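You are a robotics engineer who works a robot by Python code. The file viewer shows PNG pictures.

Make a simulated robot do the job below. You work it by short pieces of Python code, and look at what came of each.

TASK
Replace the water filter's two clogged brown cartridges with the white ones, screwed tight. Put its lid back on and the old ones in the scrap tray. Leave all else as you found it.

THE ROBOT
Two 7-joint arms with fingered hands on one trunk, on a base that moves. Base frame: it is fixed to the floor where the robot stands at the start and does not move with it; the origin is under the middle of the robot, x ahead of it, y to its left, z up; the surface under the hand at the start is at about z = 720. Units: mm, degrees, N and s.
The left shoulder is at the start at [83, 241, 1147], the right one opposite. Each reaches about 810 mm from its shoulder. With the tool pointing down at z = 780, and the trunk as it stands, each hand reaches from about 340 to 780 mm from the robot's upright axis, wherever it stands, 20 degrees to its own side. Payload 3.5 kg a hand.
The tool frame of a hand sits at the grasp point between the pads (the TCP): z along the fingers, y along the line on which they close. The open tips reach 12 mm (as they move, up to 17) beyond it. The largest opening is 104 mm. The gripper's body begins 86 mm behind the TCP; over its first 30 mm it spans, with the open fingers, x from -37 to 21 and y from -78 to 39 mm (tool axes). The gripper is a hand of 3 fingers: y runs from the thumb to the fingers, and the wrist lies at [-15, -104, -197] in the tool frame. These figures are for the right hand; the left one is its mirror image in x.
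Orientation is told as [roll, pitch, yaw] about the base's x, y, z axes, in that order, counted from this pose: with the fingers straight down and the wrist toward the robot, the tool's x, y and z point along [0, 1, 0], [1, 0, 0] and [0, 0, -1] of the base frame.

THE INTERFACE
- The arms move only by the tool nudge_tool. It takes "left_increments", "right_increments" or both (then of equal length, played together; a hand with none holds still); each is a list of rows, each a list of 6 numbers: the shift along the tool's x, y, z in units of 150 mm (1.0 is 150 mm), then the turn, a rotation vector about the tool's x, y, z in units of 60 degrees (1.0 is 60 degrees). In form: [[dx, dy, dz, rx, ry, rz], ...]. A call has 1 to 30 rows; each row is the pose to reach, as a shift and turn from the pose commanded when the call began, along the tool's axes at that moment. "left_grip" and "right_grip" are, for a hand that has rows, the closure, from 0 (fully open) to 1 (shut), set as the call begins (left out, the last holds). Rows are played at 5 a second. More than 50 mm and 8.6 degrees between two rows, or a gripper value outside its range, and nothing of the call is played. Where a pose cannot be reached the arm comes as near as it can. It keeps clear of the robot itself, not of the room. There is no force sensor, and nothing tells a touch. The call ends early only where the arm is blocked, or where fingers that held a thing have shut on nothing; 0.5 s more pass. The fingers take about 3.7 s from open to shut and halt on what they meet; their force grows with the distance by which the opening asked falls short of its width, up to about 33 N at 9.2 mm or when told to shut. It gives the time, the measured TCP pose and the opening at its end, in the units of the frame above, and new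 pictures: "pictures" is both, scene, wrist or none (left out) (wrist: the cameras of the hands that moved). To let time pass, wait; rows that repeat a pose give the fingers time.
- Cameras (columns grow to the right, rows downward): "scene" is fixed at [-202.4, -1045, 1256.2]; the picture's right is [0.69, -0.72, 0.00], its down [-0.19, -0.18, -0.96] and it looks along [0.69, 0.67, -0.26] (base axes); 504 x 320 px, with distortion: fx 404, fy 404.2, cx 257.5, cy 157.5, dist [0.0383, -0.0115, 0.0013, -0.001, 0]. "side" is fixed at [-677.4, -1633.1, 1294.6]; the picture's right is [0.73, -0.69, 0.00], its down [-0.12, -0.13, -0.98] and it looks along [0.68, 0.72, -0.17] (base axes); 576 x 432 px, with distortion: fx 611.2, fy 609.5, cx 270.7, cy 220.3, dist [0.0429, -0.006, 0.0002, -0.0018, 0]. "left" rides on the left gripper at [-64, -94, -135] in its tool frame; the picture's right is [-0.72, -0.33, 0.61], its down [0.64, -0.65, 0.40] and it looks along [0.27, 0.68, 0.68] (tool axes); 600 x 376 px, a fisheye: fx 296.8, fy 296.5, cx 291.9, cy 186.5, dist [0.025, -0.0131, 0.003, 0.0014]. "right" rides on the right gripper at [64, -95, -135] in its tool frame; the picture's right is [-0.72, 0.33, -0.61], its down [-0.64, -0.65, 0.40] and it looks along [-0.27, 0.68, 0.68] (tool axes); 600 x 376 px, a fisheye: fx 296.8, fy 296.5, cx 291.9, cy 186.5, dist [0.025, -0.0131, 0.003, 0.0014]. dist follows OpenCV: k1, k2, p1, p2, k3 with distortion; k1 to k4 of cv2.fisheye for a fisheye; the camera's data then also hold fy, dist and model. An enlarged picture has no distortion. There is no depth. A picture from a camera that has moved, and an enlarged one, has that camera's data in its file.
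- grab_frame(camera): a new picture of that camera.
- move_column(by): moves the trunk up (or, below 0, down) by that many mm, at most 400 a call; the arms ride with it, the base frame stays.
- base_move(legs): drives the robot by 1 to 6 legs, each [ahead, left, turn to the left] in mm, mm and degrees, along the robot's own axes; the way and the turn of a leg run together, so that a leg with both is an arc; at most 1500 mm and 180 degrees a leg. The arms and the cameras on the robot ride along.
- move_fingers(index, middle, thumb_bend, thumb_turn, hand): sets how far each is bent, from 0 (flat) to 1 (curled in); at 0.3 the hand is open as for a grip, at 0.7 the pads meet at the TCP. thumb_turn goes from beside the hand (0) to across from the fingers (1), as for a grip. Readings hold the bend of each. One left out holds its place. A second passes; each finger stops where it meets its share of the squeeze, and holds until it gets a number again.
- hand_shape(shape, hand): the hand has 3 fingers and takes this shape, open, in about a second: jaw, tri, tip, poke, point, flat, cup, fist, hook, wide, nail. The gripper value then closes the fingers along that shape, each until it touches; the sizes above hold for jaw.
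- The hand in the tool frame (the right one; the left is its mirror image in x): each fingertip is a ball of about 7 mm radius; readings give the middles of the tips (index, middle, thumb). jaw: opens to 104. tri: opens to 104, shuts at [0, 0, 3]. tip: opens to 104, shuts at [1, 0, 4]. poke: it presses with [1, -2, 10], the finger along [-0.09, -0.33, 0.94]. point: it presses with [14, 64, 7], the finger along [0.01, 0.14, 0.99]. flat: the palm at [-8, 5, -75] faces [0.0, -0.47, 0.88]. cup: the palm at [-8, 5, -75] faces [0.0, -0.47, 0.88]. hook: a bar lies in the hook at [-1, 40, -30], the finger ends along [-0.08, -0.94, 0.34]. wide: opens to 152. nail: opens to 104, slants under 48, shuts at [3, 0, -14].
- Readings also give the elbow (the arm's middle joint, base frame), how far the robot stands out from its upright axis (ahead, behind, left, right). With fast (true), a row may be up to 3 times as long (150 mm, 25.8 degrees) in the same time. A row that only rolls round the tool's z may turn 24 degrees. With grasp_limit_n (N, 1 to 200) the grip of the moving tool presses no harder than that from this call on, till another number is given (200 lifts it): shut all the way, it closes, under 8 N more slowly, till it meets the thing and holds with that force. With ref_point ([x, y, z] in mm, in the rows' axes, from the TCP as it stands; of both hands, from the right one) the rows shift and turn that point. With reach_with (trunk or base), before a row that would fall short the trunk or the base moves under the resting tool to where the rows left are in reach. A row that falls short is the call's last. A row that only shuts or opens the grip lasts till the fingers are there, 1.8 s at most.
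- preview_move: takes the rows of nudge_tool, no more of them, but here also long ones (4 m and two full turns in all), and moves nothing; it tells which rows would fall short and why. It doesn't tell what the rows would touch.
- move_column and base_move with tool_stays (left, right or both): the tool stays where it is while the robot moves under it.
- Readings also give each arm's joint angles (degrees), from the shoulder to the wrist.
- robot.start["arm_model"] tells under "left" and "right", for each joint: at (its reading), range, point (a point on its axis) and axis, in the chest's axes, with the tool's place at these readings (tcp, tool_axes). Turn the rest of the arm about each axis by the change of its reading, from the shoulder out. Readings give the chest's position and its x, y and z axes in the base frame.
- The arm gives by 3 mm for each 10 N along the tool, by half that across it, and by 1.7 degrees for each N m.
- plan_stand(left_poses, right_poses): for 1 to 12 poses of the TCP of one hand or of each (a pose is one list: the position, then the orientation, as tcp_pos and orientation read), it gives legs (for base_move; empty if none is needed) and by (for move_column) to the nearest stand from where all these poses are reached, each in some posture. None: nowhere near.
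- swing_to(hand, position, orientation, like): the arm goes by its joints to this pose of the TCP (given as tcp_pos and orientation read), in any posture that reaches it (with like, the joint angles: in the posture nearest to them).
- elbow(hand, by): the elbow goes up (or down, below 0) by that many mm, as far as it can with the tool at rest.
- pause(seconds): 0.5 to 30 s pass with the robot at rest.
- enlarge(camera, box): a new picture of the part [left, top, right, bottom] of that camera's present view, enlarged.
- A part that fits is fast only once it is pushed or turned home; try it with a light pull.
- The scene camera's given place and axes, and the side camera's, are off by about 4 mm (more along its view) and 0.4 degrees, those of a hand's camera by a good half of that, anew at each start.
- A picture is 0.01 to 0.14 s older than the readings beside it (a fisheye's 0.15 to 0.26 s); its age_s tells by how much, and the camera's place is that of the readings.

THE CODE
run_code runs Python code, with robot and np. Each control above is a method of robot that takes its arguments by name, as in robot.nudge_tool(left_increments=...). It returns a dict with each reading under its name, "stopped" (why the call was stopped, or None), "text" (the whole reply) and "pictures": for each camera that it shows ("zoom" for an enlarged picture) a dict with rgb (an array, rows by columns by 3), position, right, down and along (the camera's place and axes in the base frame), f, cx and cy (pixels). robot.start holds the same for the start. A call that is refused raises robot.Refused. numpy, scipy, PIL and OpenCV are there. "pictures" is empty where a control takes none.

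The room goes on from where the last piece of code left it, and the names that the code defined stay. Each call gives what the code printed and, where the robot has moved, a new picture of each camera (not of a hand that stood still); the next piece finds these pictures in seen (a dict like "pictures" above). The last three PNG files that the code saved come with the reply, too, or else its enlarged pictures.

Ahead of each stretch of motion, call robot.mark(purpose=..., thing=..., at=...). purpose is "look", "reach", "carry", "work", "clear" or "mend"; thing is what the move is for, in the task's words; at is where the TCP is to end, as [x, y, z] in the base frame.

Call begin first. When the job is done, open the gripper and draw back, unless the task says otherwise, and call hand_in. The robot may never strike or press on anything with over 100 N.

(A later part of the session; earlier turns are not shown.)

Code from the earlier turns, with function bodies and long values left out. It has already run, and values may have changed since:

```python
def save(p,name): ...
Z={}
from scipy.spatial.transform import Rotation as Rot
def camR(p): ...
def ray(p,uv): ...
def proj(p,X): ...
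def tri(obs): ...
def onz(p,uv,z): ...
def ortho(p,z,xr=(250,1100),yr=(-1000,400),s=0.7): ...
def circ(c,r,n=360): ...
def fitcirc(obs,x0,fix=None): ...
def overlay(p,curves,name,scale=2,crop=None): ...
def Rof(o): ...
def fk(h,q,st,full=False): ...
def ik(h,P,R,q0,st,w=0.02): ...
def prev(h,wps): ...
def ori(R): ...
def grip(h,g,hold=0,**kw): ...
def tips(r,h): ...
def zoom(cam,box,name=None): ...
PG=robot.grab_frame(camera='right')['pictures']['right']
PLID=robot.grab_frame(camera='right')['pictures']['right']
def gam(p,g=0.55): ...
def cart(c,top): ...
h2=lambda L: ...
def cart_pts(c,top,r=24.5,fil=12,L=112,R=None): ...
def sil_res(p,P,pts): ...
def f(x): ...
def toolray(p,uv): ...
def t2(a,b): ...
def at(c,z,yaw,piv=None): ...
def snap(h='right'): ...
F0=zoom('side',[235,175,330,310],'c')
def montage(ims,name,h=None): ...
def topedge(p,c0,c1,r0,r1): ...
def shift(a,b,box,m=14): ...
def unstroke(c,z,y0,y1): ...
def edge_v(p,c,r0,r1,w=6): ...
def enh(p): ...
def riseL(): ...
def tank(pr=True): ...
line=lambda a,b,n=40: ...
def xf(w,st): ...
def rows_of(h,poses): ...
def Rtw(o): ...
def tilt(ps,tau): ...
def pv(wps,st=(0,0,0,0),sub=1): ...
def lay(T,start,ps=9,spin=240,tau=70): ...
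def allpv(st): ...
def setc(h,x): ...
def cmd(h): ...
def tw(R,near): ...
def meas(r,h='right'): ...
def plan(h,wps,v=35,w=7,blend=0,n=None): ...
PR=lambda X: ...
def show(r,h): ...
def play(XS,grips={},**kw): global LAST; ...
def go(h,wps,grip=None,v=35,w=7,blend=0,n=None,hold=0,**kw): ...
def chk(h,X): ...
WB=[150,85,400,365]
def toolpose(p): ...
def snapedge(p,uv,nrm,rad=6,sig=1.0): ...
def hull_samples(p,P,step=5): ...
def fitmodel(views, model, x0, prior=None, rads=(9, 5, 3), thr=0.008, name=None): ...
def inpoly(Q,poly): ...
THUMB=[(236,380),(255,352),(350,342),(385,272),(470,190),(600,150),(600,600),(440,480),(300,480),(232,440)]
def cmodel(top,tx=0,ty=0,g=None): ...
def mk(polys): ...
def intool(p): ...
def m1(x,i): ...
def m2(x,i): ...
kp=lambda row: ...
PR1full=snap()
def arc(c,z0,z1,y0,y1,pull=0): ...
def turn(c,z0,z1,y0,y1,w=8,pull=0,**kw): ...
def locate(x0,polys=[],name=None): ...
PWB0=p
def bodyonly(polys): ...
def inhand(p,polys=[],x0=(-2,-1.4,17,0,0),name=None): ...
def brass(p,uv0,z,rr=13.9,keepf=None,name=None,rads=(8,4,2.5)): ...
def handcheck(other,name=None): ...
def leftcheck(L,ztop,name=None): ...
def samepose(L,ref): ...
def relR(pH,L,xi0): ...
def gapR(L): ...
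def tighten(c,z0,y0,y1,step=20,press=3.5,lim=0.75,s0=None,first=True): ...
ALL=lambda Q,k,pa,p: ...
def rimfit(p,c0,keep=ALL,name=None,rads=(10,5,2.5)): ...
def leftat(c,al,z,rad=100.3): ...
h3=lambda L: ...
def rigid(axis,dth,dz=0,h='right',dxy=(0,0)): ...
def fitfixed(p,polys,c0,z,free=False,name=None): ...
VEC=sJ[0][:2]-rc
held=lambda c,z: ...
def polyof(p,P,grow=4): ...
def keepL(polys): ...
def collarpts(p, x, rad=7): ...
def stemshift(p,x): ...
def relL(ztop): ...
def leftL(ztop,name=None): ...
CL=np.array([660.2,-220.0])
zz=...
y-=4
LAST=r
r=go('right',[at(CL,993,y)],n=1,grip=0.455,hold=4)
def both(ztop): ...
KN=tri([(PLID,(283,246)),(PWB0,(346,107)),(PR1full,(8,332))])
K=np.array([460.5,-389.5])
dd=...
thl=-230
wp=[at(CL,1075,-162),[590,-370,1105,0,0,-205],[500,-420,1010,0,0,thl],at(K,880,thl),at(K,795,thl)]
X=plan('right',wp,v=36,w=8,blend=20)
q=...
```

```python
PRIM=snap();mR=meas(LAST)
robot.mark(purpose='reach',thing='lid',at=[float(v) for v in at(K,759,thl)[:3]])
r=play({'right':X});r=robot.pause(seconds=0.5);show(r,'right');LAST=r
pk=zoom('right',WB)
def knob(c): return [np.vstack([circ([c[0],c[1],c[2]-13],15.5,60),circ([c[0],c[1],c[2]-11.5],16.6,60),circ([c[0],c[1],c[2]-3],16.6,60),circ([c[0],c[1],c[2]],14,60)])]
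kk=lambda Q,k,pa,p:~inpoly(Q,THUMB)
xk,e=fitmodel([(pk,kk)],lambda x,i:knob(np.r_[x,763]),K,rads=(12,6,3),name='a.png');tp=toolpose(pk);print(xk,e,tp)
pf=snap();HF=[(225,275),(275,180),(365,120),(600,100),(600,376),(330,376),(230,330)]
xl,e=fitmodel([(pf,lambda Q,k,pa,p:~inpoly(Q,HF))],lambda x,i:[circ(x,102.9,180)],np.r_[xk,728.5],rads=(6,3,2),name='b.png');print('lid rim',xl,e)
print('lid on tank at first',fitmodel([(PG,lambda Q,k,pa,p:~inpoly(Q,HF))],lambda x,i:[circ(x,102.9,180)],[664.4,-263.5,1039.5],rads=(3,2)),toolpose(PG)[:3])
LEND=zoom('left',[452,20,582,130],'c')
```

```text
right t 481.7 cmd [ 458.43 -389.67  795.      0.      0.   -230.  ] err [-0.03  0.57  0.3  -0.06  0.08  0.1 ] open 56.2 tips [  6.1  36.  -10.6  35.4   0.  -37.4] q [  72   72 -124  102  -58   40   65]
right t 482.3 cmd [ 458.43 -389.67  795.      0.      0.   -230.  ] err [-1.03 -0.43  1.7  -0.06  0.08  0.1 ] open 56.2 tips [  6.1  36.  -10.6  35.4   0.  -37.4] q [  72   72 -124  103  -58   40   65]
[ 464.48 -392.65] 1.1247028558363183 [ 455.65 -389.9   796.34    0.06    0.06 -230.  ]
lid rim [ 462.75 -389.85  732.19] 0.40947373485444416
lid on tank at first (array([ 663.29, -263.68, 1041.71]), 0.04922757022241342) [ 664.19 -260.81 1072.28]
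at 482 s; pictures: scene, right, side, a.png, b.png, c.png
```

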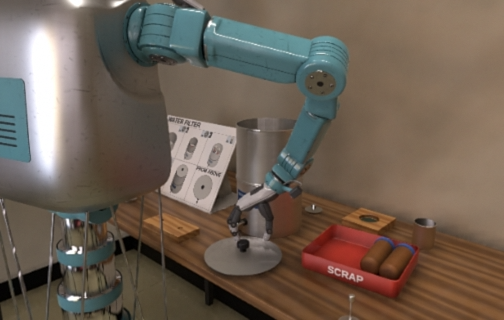

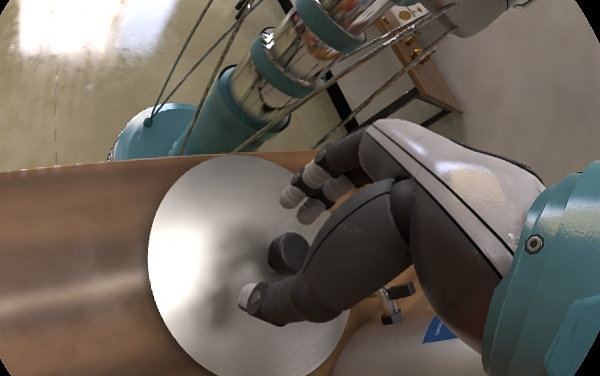

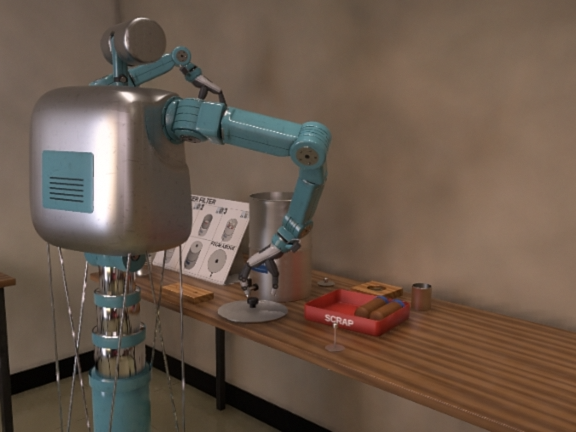

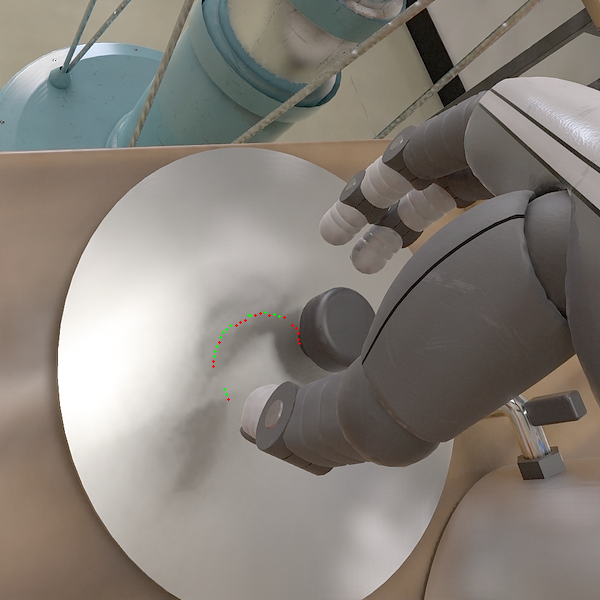

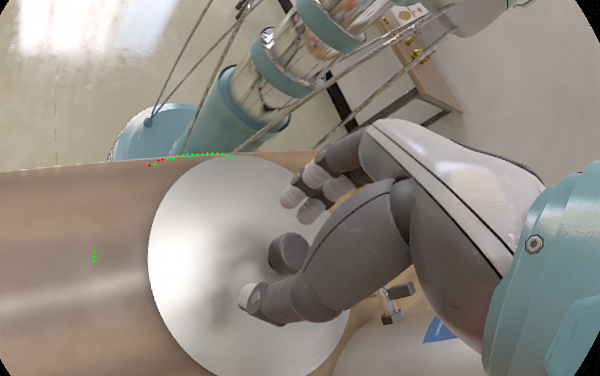

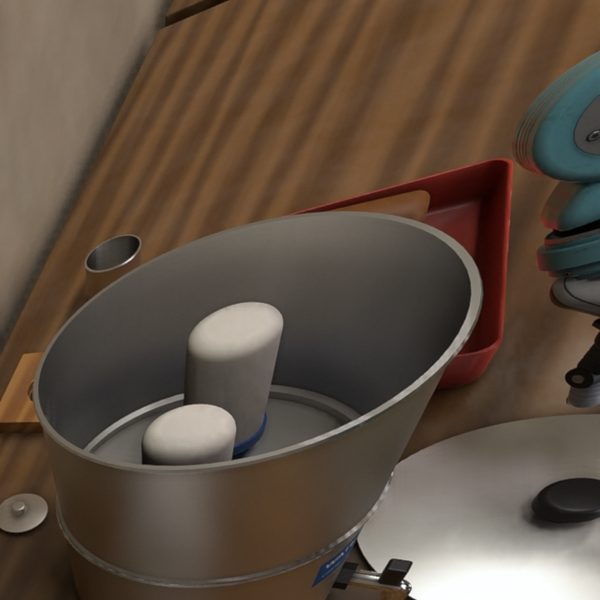

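```python
k0=onz(pk,(343,325),760);print(k0)
xk,e=fitmodel([(pk,kk)],lambda x,i:knob(np.r_[x,763]),k0[:2],rads=(10,5,3),name='a.png');print(xk,e)
xl,e=fitmodel([(pf,lambda Q,k,pa,p:~inpoly(Q,HF))],lambda x,i:[circ([0,0,0],102.9,180)@Rot.from_rotvec(np.radians([x[3],x[4],0])).as_matrix().T+x[:3]],np.r_[xk,729,0,0],rads=(8,4,2));print('lid rim',xl,e)
F=tank();montage([F0['rgb'],F['rgb'],zoom('side',[190,250,310,340])['rgb']],'b.png');zoom('scene',[170,190,320,300],'c');print(LAST['text'])
```

```text
[ 462.6 -352.6  760. ]
[ 463.12 -352.48] 0.4236976164183375
lid rim [ 462.92 -350.89  727.08    0.02    0.02] 0.051925851293589176
tank px(~mm) rimR,rimL,label,tap [ 12.1  -13.31] [-2.43  0.12] [-11.19  -1.29] [-9.88 -1.82]
time_s: 482.3
left_tcp_pos: [688.1, 115.1, 1291.2]
left_orientation: [-0.2, 0.1, -27.9]
left_opening: 32.2
left_shape: jaw
left_bend: [0.58, 0.58, 0.57, 1.0]
left_fingertips: [[-6.5, 22.1, 4.5], [11.6, 21.8, 4.7], [0.7, -25.1, 3.2]]
left_joint angles: [111.4, 21.5, -76.3, 61.4, 96.2, -78.1, -1.4]
left_elbow: [366.3, 263.3, 1369.2]
right_tcp_pos: [457.4, -390.1, 796.7]
right_orientation: [0.1, 0.0, 130.1]
right_opening: 56.2
right_shape: jaw
right_bend: [0.48, 0.48, 0.5, 1.0]
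right_fingertips: [[6.1, 36.0, 4.4], [-10.6, 35.4, 3.0], [0.0, -37.4, 3.4]]
right_joint angles: [71.9, 71.8, -124.4, 102.6, -57.9, 39.8, 65.0]
right_elbow: [441.1, -594.9, 1216.8]
trunk travel left (down, up): [-374.0, 380.0]
robot x, y, heading: [146.2, -142.9, 16.6]
stands out: [647.0, 240.0, 398.0, 588.0]
chest position: [174.3, -132.6, 1278.5]
chest axes: [[0.9554, 0.2853, -0.0767], [-0.2861, 0.9582, 0.0], [0.0735, 0.0219, 0.9971]]
at 482 s; pictures: a.png, b.png, c.png
```

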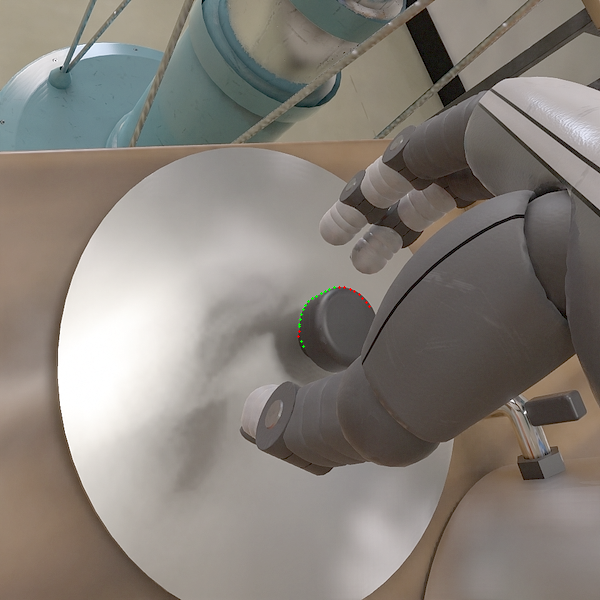

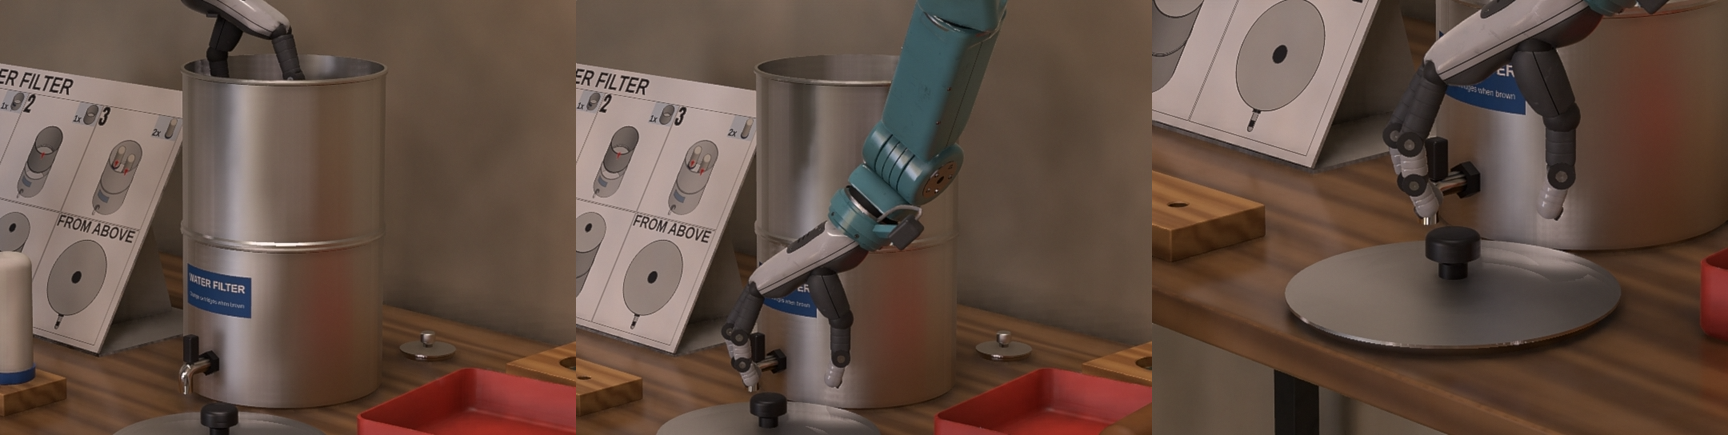

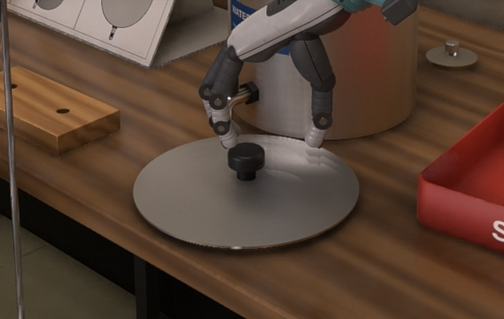

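```python
c=cmd('right');t=c.copy();t[:2]+=np.array([462.95,-351.3])-tp[:2]-(Rtw(c[3:])@[-2.2,-1.3,0])[:2];t[2]=757.0;print(t)
robot.mark(purpose='reach',thing='lid',at=[float(v) for v in t[:3]])
m_=t.copy();m_[2]=788
r=go('right',[m_,t],v=11,blend=4);r=robot.pause(seconds=0.5);LAST=r
def lidfit(c0,rads=(8,4,2),name=None):
    pf=snap();xl,e=fitmodel([(pf,lambda Q,k,pa,p:~inpoly(Q,HF))],lambda x,i:[circ([0,0,0],102.9,180)@Rot.from_rotvec(np.radians([x[3],x[4],0])).as_matrix().T+x[:3]],c0,rads=rads,name=name);tp=toolpose(pf)
    print('lid',xl,round(e,2),'rel TCP',xl[:3]-tp[:3]);return xl,tp
xl,tp=lidfit([463,-351,727,0,0],name='a.png')
assert np.linalg.norm(xl[:2]-tp[:2])<5.5
r=grip('right',1.0,grasp_limit_n=22);xl,tp=lidfit(xl,name='b.png')
```

```text
[ 463.21 -351.49  757.      0.      0.   -230.  ]
right t 484.2 cmd [ 463.21 -351.49  757.      0.      0.   -230.  ] err [-1.31  1.09 -0.1  -0.06  0.08  0.2 ] open 56.2 tips [  6.1  36.  -10.6  35.4   0.  -37.4] q [  66   62 -122   96  -56   35   66]
lid [ 463.29 -351.65  726.86   -0.16    0.81] 0.07 rel TCP [  2.56   0.75 -30.77]
right t 486.8 cmd [ 463.21 -351.49  757.      0.      0.   -230.  ] err [-1.81  0.89  0.3  -0.06  0.08  0.2 ] open 26.0 tips [  6.1  18.2 -10.3  18.3   0.3 -22.6] q [  66   62 -122   96  -56   35   66]
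lid [ 462.84 -351.5   726.96   -0.19    0.88] 0.06 rel TCP [  2.56   0.83 -30.94]
at 487 s; pictures: scene, right, side, a.png, b.png
```

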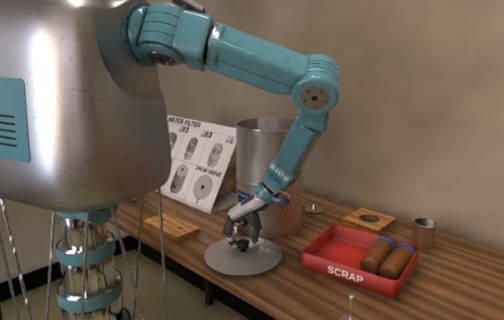

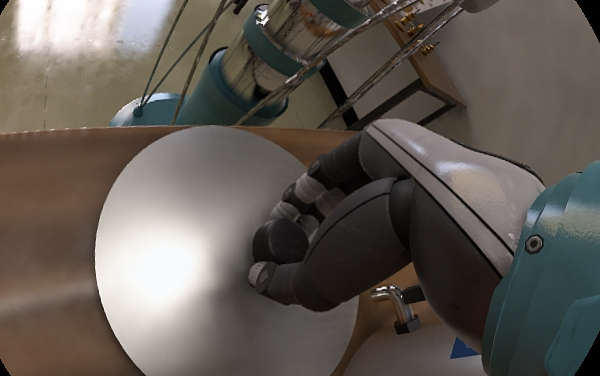

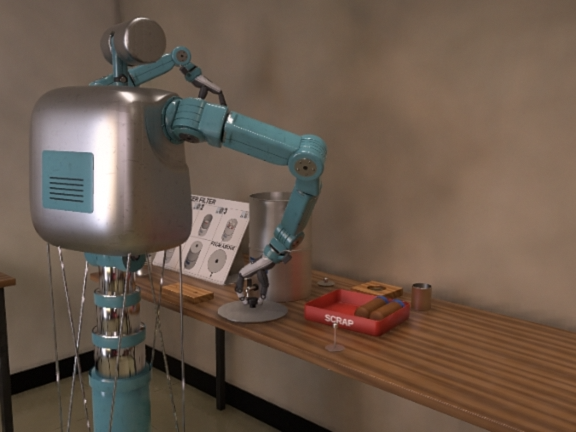

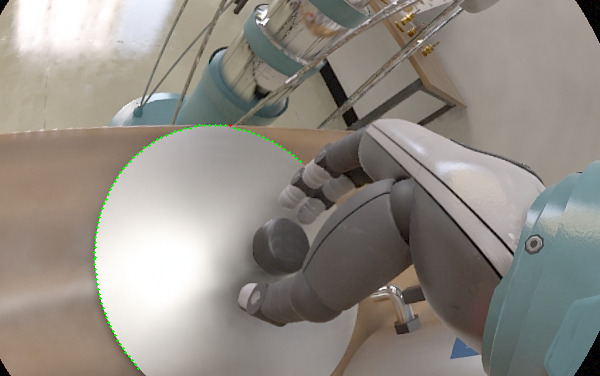

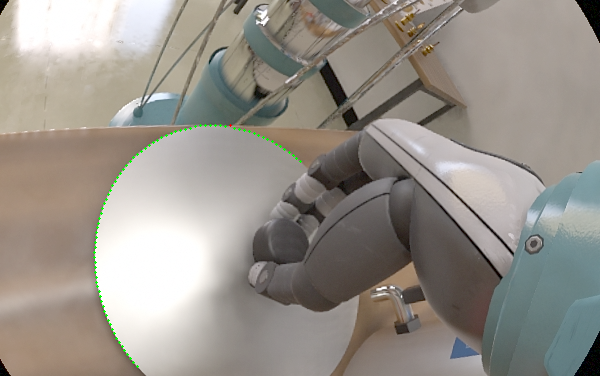

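```python
print(cmd('right'), cmd('left'), thl)
print(at((462.8,-351.5),757,thl), at((460.5,-389.5),860,thl), at([661,-264],1120,thl))
p=robot.grab_frame(camera='right')['pictures']['right']
s=robot.grab_frame(camera='scene')['pictures']['scene']
from PIL import Image
Image.fromarray(p['rgb']).resize((1200,752)).save('a.png')
Image.fromarray(s['rgb']).resize((1008,640)).save('b.png')
```

```text
[ 463.21 -351.49  757.      0.      0.   -230.  ] [ 685.  115. 1290.    0.    0.  -28.] -230
[np.float64(460.7263793150739), np.float64(-351.67348560472436), np.float64(757.0), 0, 0, -230] [np.float64(458.4263793150739), np.float64(-389.67348560472436), np.float64(860.0), 0, 0, -230] [np.float64(658.9263793150739), np.float64(-264.17348560472436), np.float64(1120.0), 0, 0, -230]
at 487 s; pictures: a.png, b.png
```

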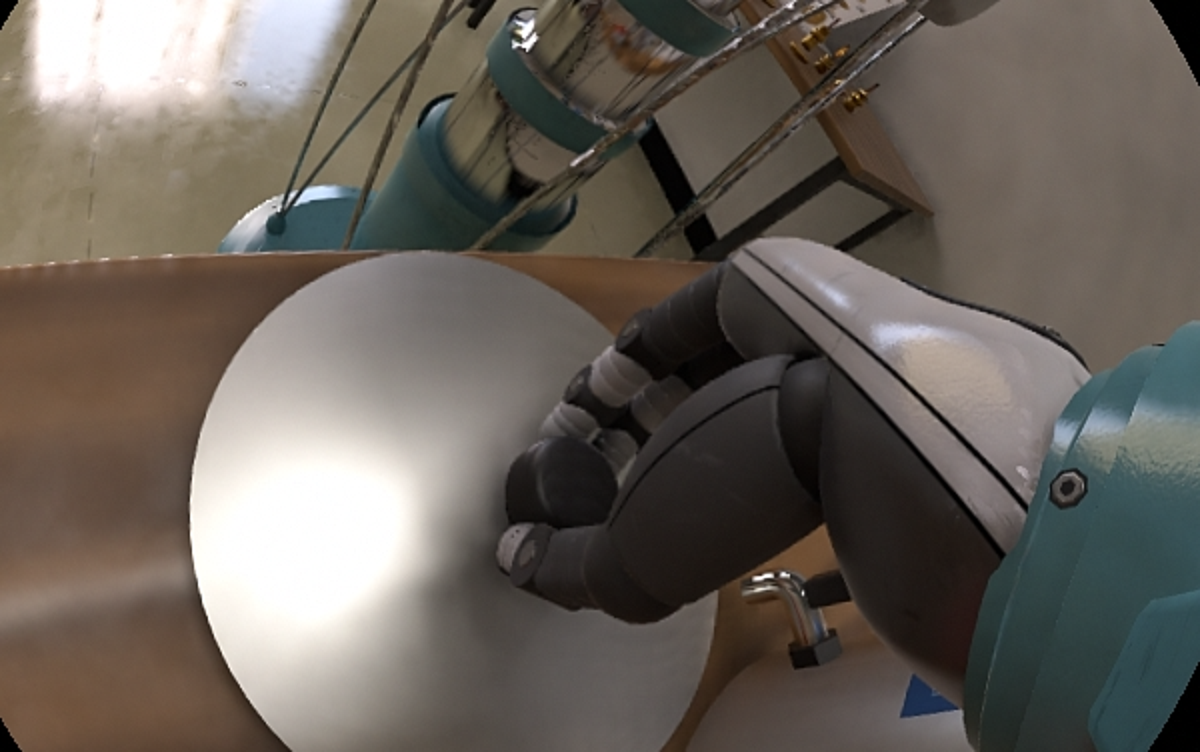

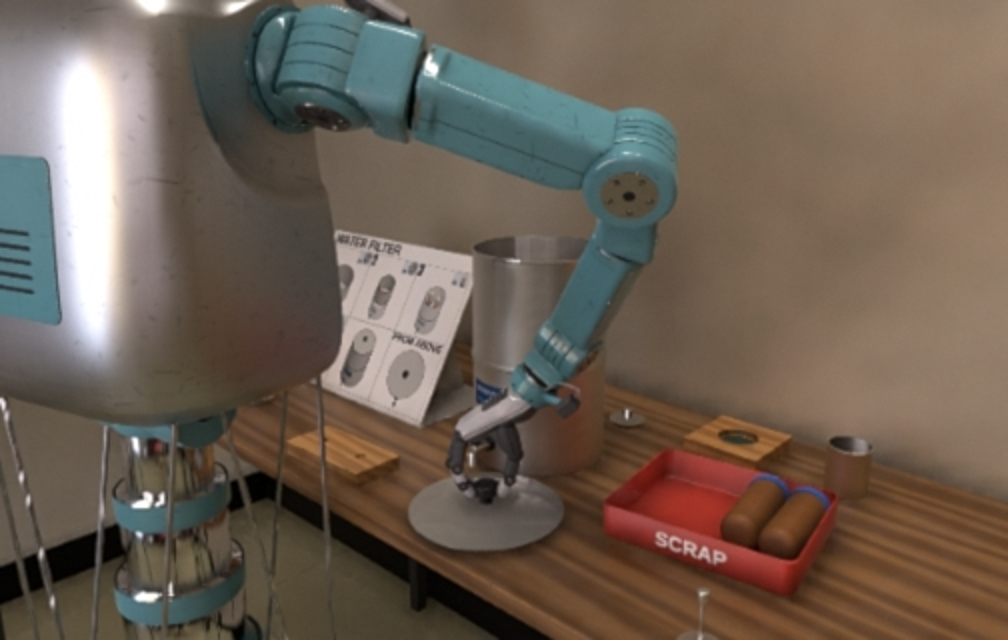

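```python
z=zoom('scene',[160,110,245,215],'card_now')
print([k for k in Z.keys()])
W=[[462,-356,767,0,0,thl],[458.5,-389.5,860,0,0,thl],[495,-430,1000,0,0,thl],[520,-445,1125,0,0,thl],at([661,-264],1120,thl),at([661,-264],1095,thl)]
X=plan('right',W,v=28,blend=18)
np.set_printoptions(precision=1,suppress=True)
for x in X:
    c=x[:3]+[2.6,.8,-31]
    print(x[:3], round(np.hypot(c[0]-661,c[1]+264),1), round(np.hypot(c[0]-530,c[1]+253),1))
chk('right',X)
```

```text
['s_f', 'd_f', 'r_f', 's_c', 'd_c', 'l_c', 's_t', 'd_t', 'r_t', 'd_h', 's_h', 't', 'b', 'c', 'l_in', 'r_in', 'a', 'card_now']
[ 462.2 -357.1  771.2] 216.8 122.2
[ 460.9 -366.9  797.3] 222.3 131.2
[ 459.9 -376.3  823.5] 227.7 139.9
[ 459.7 -385.6  849.7] 232.5 148.2
[ 463.1 -394.   875.8] 234.2 154.2
[ 469.4 -401.6  901.8] 233.3 158.8
[ 476.2 -409.1  927.8] 232.4 163.5
[ 483.  -416.6  953.8] 232.0 168.8
[ 489.7 -424.   979.9] 232.0 174.3
[ 496.  -430.  1006.3] 231.7 179.0
[ 501.6 -434.  1033.2] 230.6 182.0
[ 507.1 -437.2 1060.4] 229.4 184.6
[ 512.6 -440.4 1087.5] 228.3 187.2
[ 519.2 -440.9 1111.6] 224.5 187.3
[ 531.2 -429.8 1123. ] 208.3 176.0
[ 547.6 -409.1 1124. ] 181.9 156.6
[ 564.6 -387.  1123.4] 154.1 138.3
[ 581.5 -364.9 1122.8] 126.2 123.6
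[ 598.5 -342.8 1122.2] 98.3 113.9
[ 615.5 -320.7 1121.6] 70.4 110.6
[ 632.5 -298.6 1120.9] 42.6 114.2
[ 648.3 -278.  1118.4] 16.6 123.3
[ 657.4 -266.2 1105.1] 1.7 130.6
[ 658.9 -264.2 1095. ] 0.8 131.9
24 every row is in reach
at 487 s; pictures: scene, side, card_now.png
```

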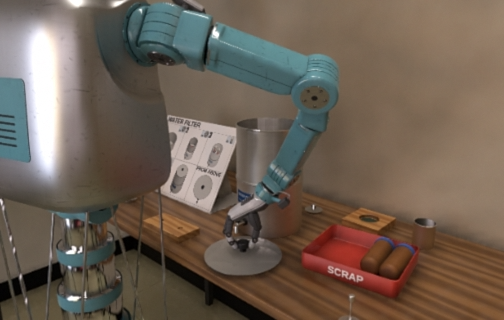

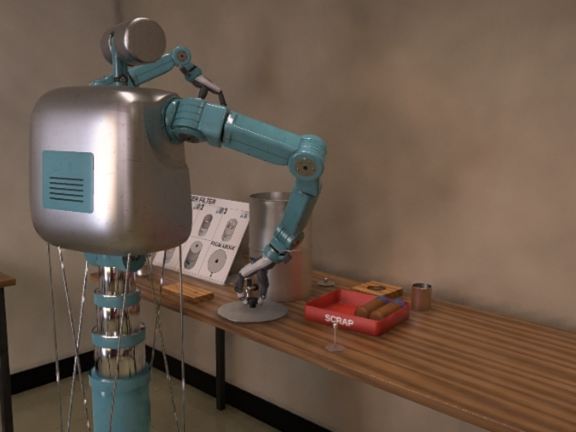

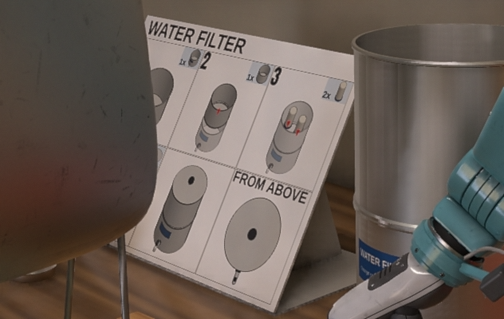

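```python
robot.mark(purpose='carry',thing='lid',at=[659,-264,1070])
r=go('right',[[461.5,-357,767,0,0,thl],[458.5,-380,815,0,0,thl]],v=18,blend=6)
robot.pause(seconds=0.5)
c=cmd('right')
xl,tp=lidfit([c[0]+1,c[1],c[2]-31,0,0],name='a.png')
print(tp)
```

```text
right t 488.1 cmd [ 458.5 -380.   815.     0.     0.  -230. ] err [-1.6  0.5 -1.1 -0.1 -0.1  0.1] open 23.9 tips [  6.1  18.2 -10.3  18.3   0.  -22.3] q [  74   74 -123  107  -62   41   70]
lid [ 457.2 -380.3  782.7   -0.9    1.9] 0.02 rel TCP [  2.6   0.2 -31.8]
[ 454.7 -380.5  814.5    0.     0.2 -229.9]
at 489 s; pictures: scene, right, side, a.png
```

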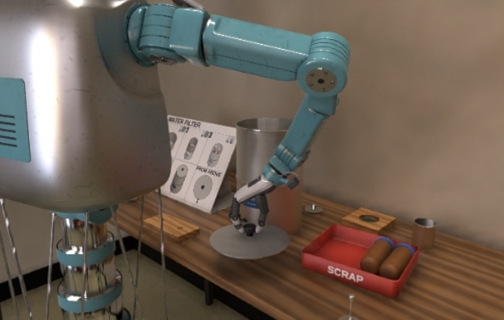

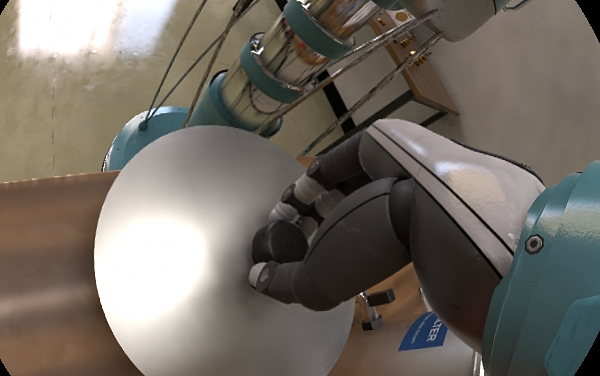

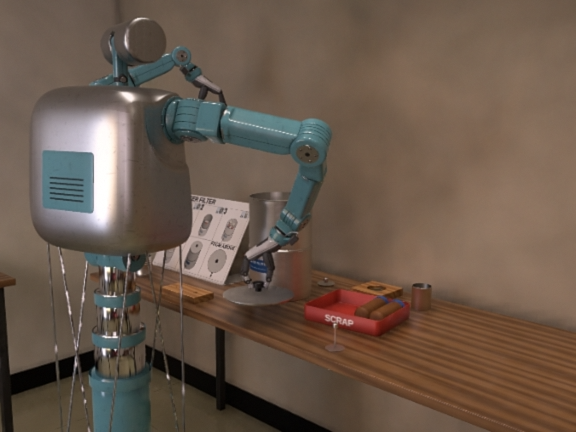

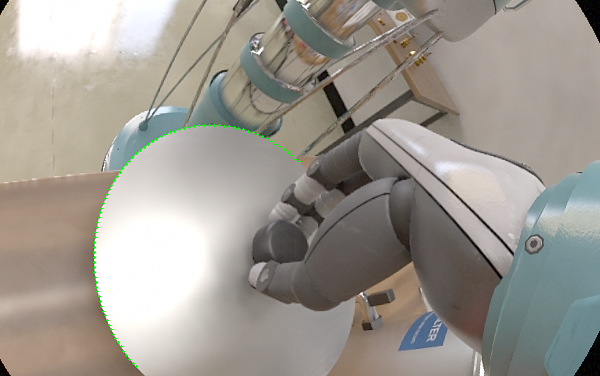

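```python
W=[[460,-392,862,0,0,thl],[495,-430,1000,0,0,thl],[520,-445,1125,0,0,thl],at([661,-264],1120,thl),at([661,-264],1097,thl)]
r=go('right',W,v=28,blend=18)
robot.pause(seconds=0.5)
c=cmd('right')
xl,tp=lidfit([c[0]+1,c[1],c[2]-32,0,0],name='a.png')
print(tp)
a=zoom('side',[235,140,330,220]);b=zoom('scene',[220,70,320,150]);l=zoom('left',[432,0,600,130])
montage([a['rgb'],b['rgb'],l['rgb']],'b.png')
```

```text
right t 493.5 cmd [ 658.9 -264.2 1097.     0.     0.  -230. ] err [ 1.6  0.2 -1.7 -0.1  0.1  0.2] open 22.8 tips [  6.1  18.2 -10.3  18.3   1.4 -21.9] q [ 98  53 -92  82 -51  88  94]
lid [ 659.1 -265.2 1065.8   -0.7    1.4] 0.03 rel TCP [  2.2   0.2 -30.5]
[ 656.9 -265.4 1096.3    0.1    0.2 -229.9]
at 494 s; pictures: scene, right, side, a.png
```

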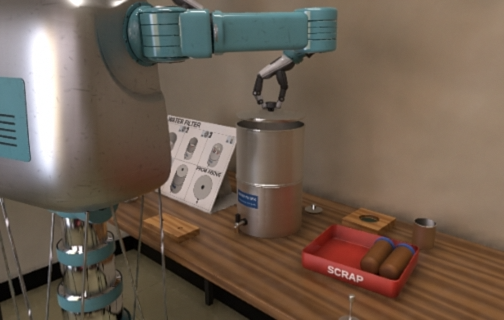

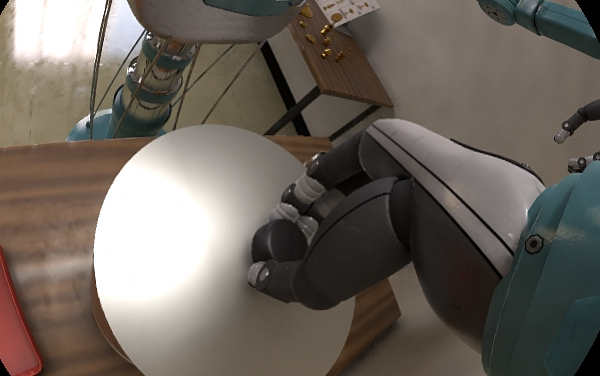

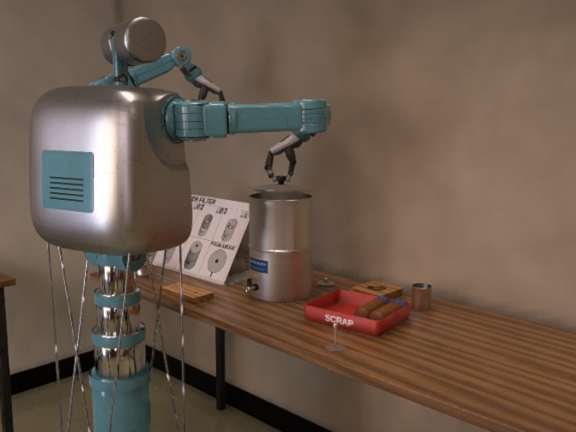

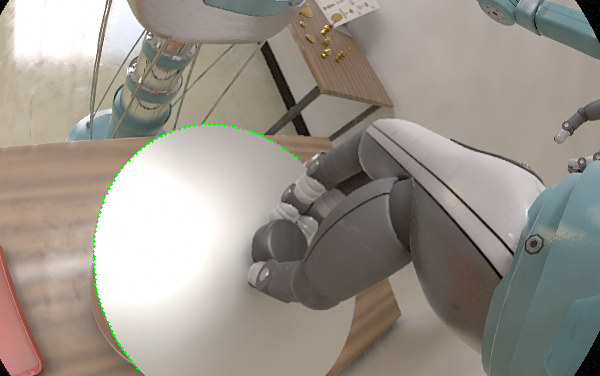

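```python
for n,p in (('a.png',a),('b.png',b),('c.png',l)):
    im=Image.fromarray(gam(p['rgb']) if False else p['rgb']);im.resize((im.width*2,im.height*2),Image.BICUBIC).save(n)
```

```text
at 494 s; pictures: a.png, b.png, c.png
```

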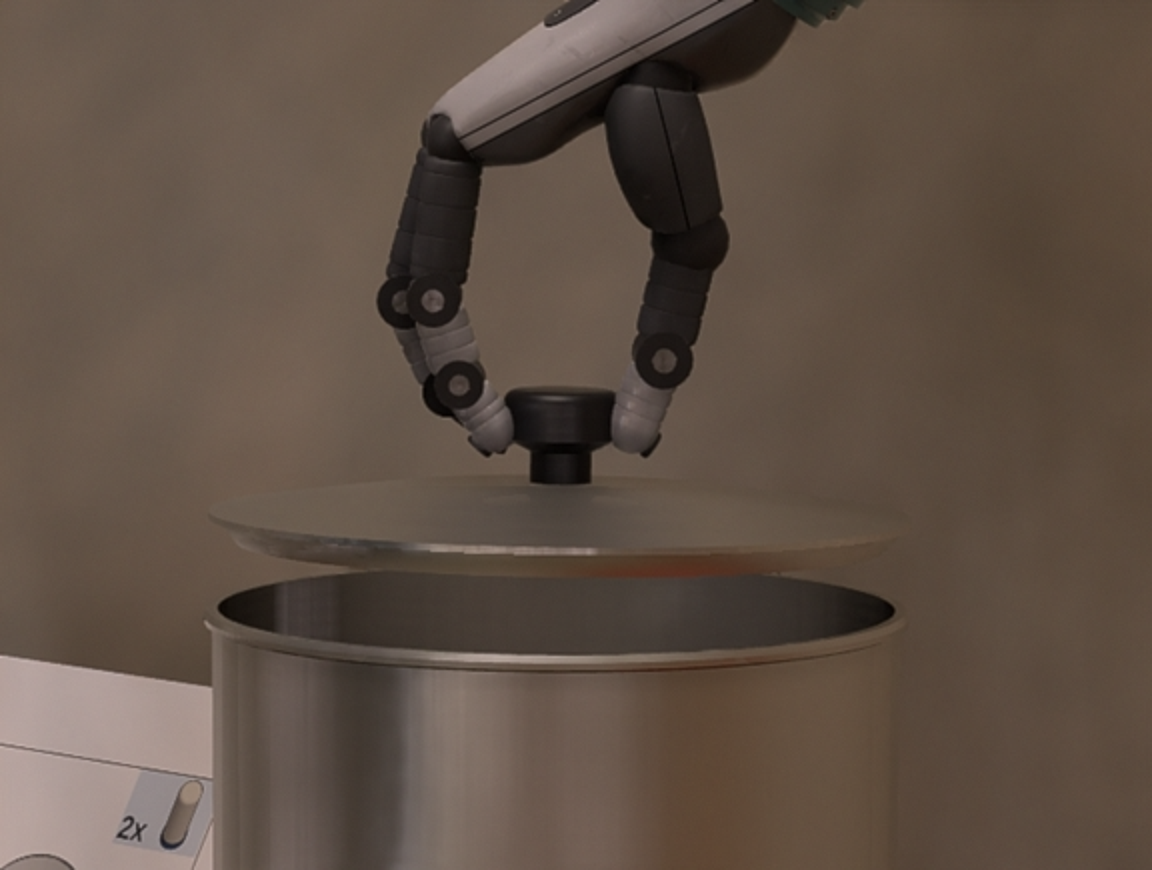

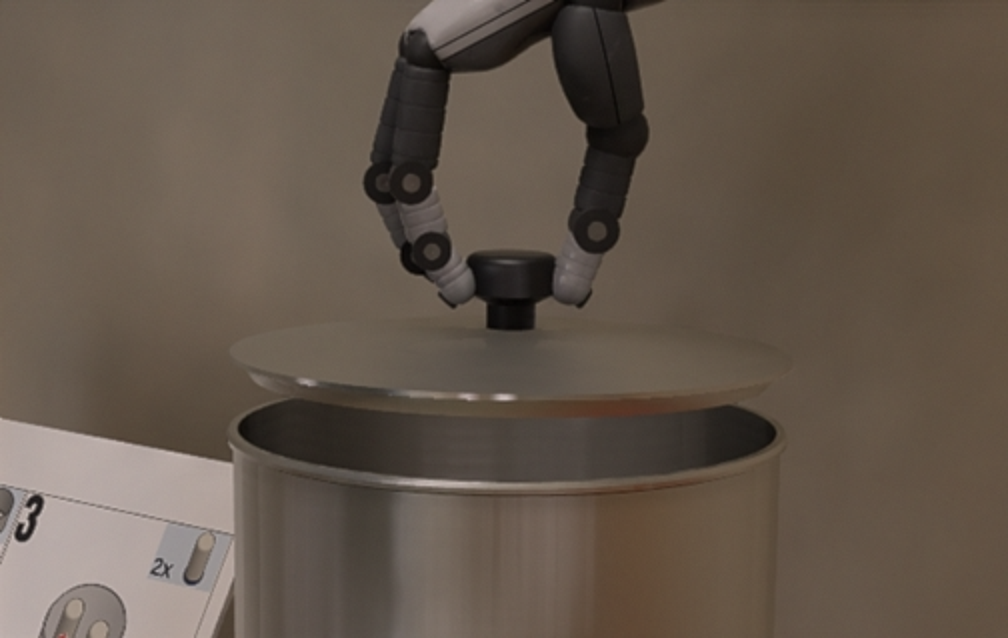

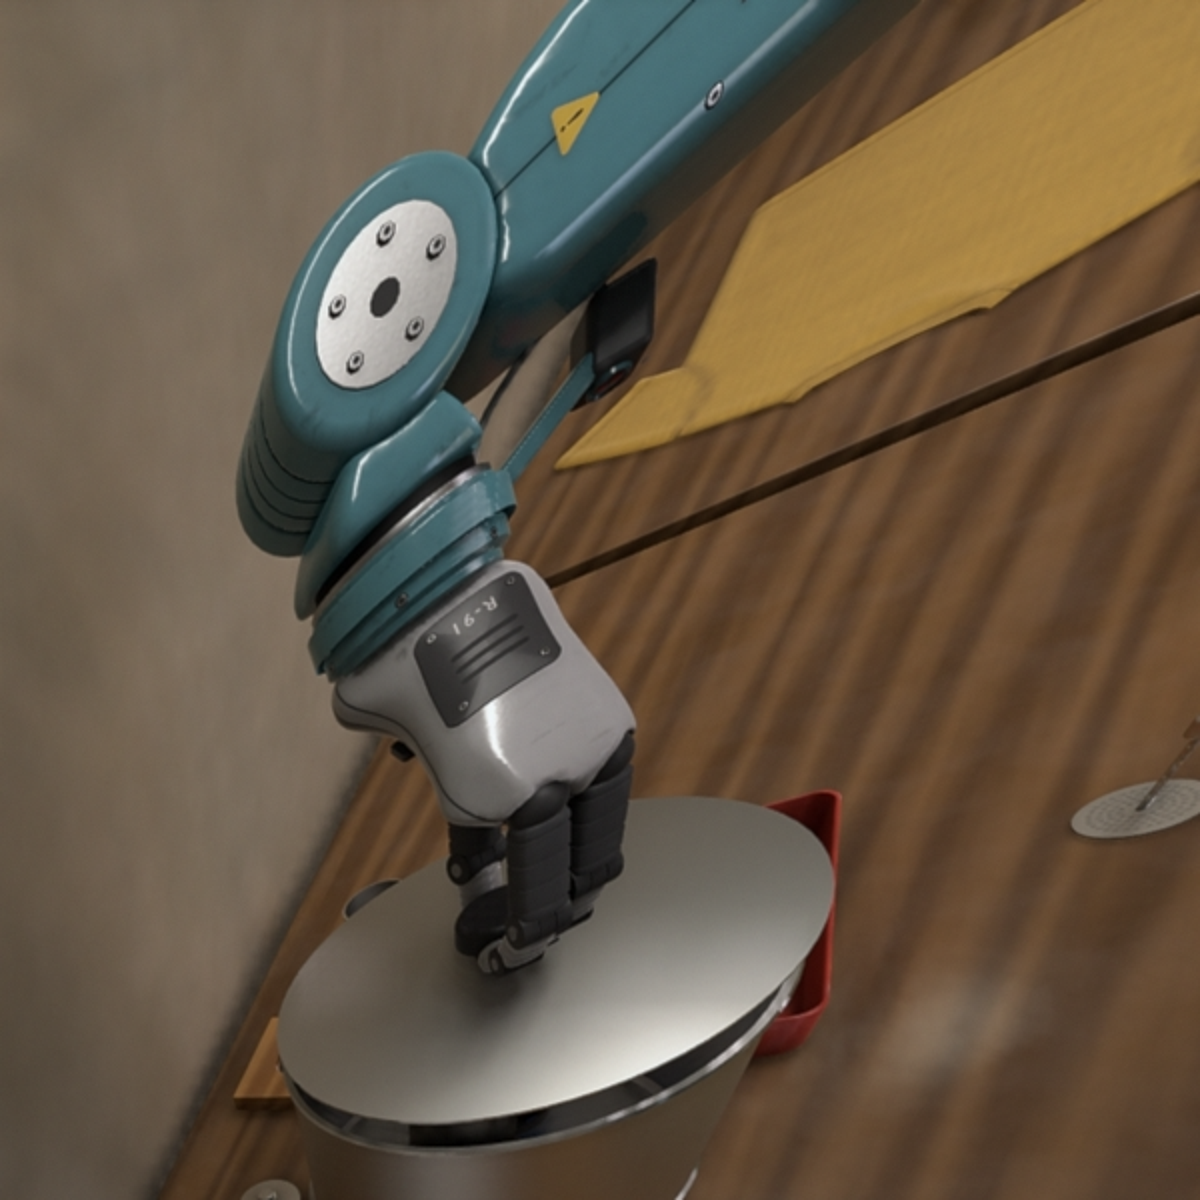

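```python
L2=zoom('left',[452,20,582,130])
print(L2['position'],LEND['position'],L2['along'],LEND['along'],L2['f'],LEND['f'])
LE=dict(L2);LE['rgb']=LEND['rgb']
overlay(gam(LE),[circ([661.4,-266.2,1038],103)],'a.png')
overlay(gam(L2),[circ([661.4,-266.2,1038],103),circ([661,-266,1065.5],103)],'b.png')
```

```text
[ 575.1  102.7 1425.8] [ 574.8  102.7 1425.8] [ 0.7 -0.1 -0.7] [ 0.7 -0.1 -0.7] 533.1 533.1
at 494 s; pictures: a.png, b.png
```

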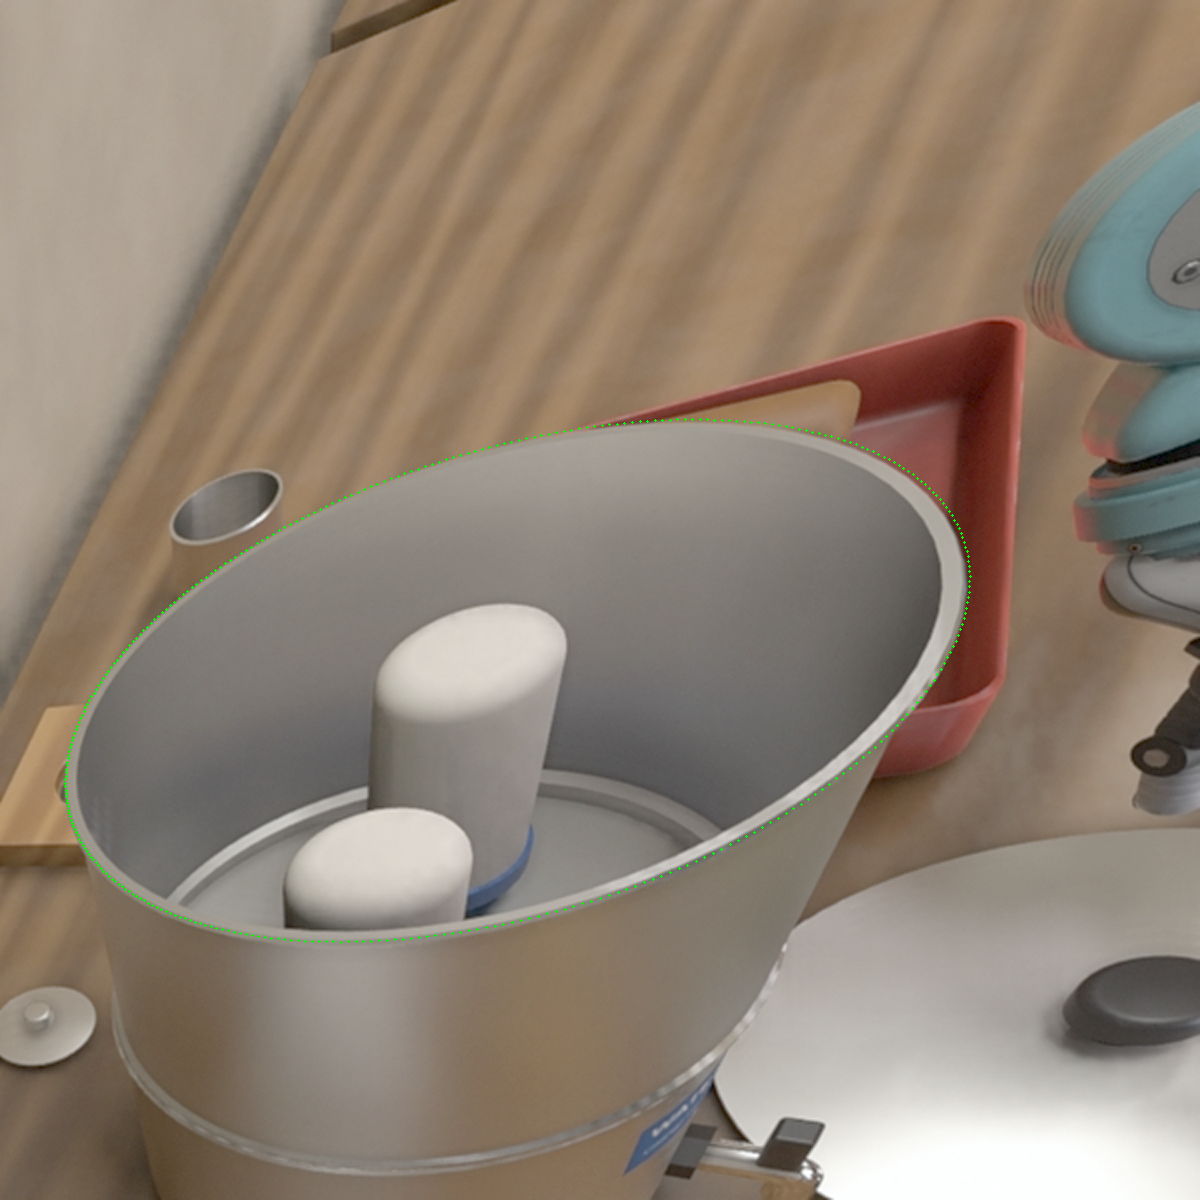

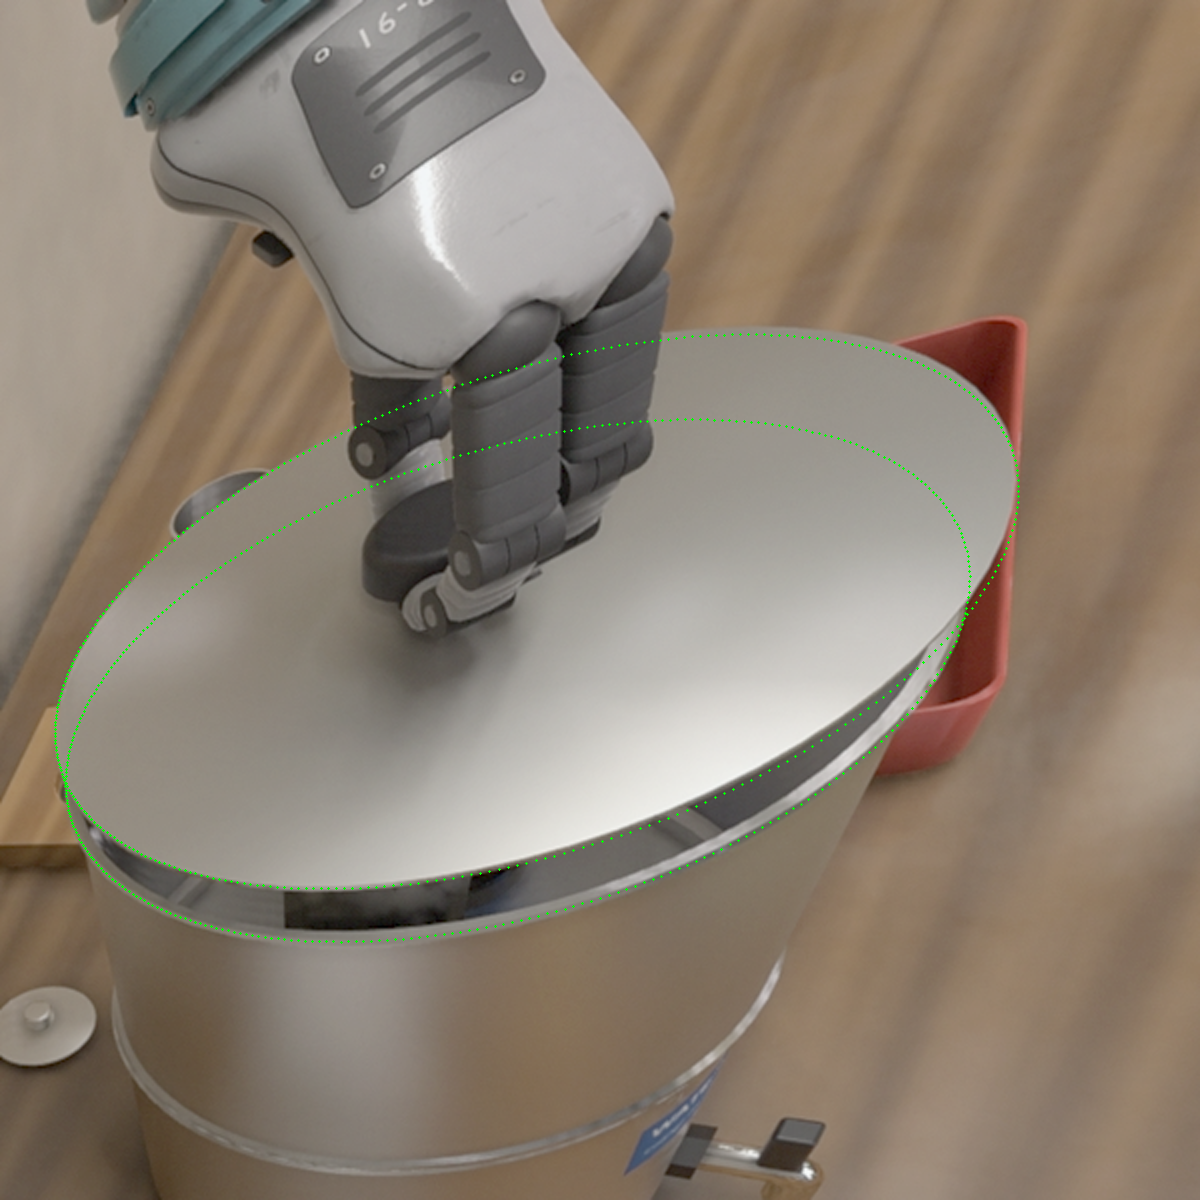

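```python
def keepL(Q,k,pa,p): return ~((Q[:,0]>160)&(Q[:,0]<345)&(Q[:,1]<260))
mod=lambda x,i:[circ([0,0,0],102.9,180)@Rot.from_rotvec(np.radians([x[3],x[4],0])).as_matrix().T+x[:3]]
x1,e=fitmodel([(L2,keepL)],mod,[661,-266,1066,0,1],rads=(6,3,2),name='a.png');print(x1,e)
x2,e=fitmodel([(LE,lambda Q,k,pa,p:np.ones(len(Q),bool))],lambda x,i:[np.r_[circ(x[:3],102.9,180),circ(x[:3]-[0,0,3],102.9,180)]],[661.4,-266.2,1038],rads=(4,2));print(x2,e)
print(Rof([0,-1.2,thl])@Rof([0,0,thl]).T, Rot.from_matrix(Rof([0,-1.2,thl])@Rof([0,0,thl]).T).as_rotvec(degrees=True))
```

```text
[ 662.1 -267.1 1065.4   -0.7    1.4] 0.2522146862539216
[ 662.9 -271.3 1033.5] 0.46842787718119894
[[ 1.  0.  0.]
 [ 0.  1. -0.]
 [-0.  0.  1.]] [ 0.9  0.8 -0. ]
at 494 s; pictures: a.png
```

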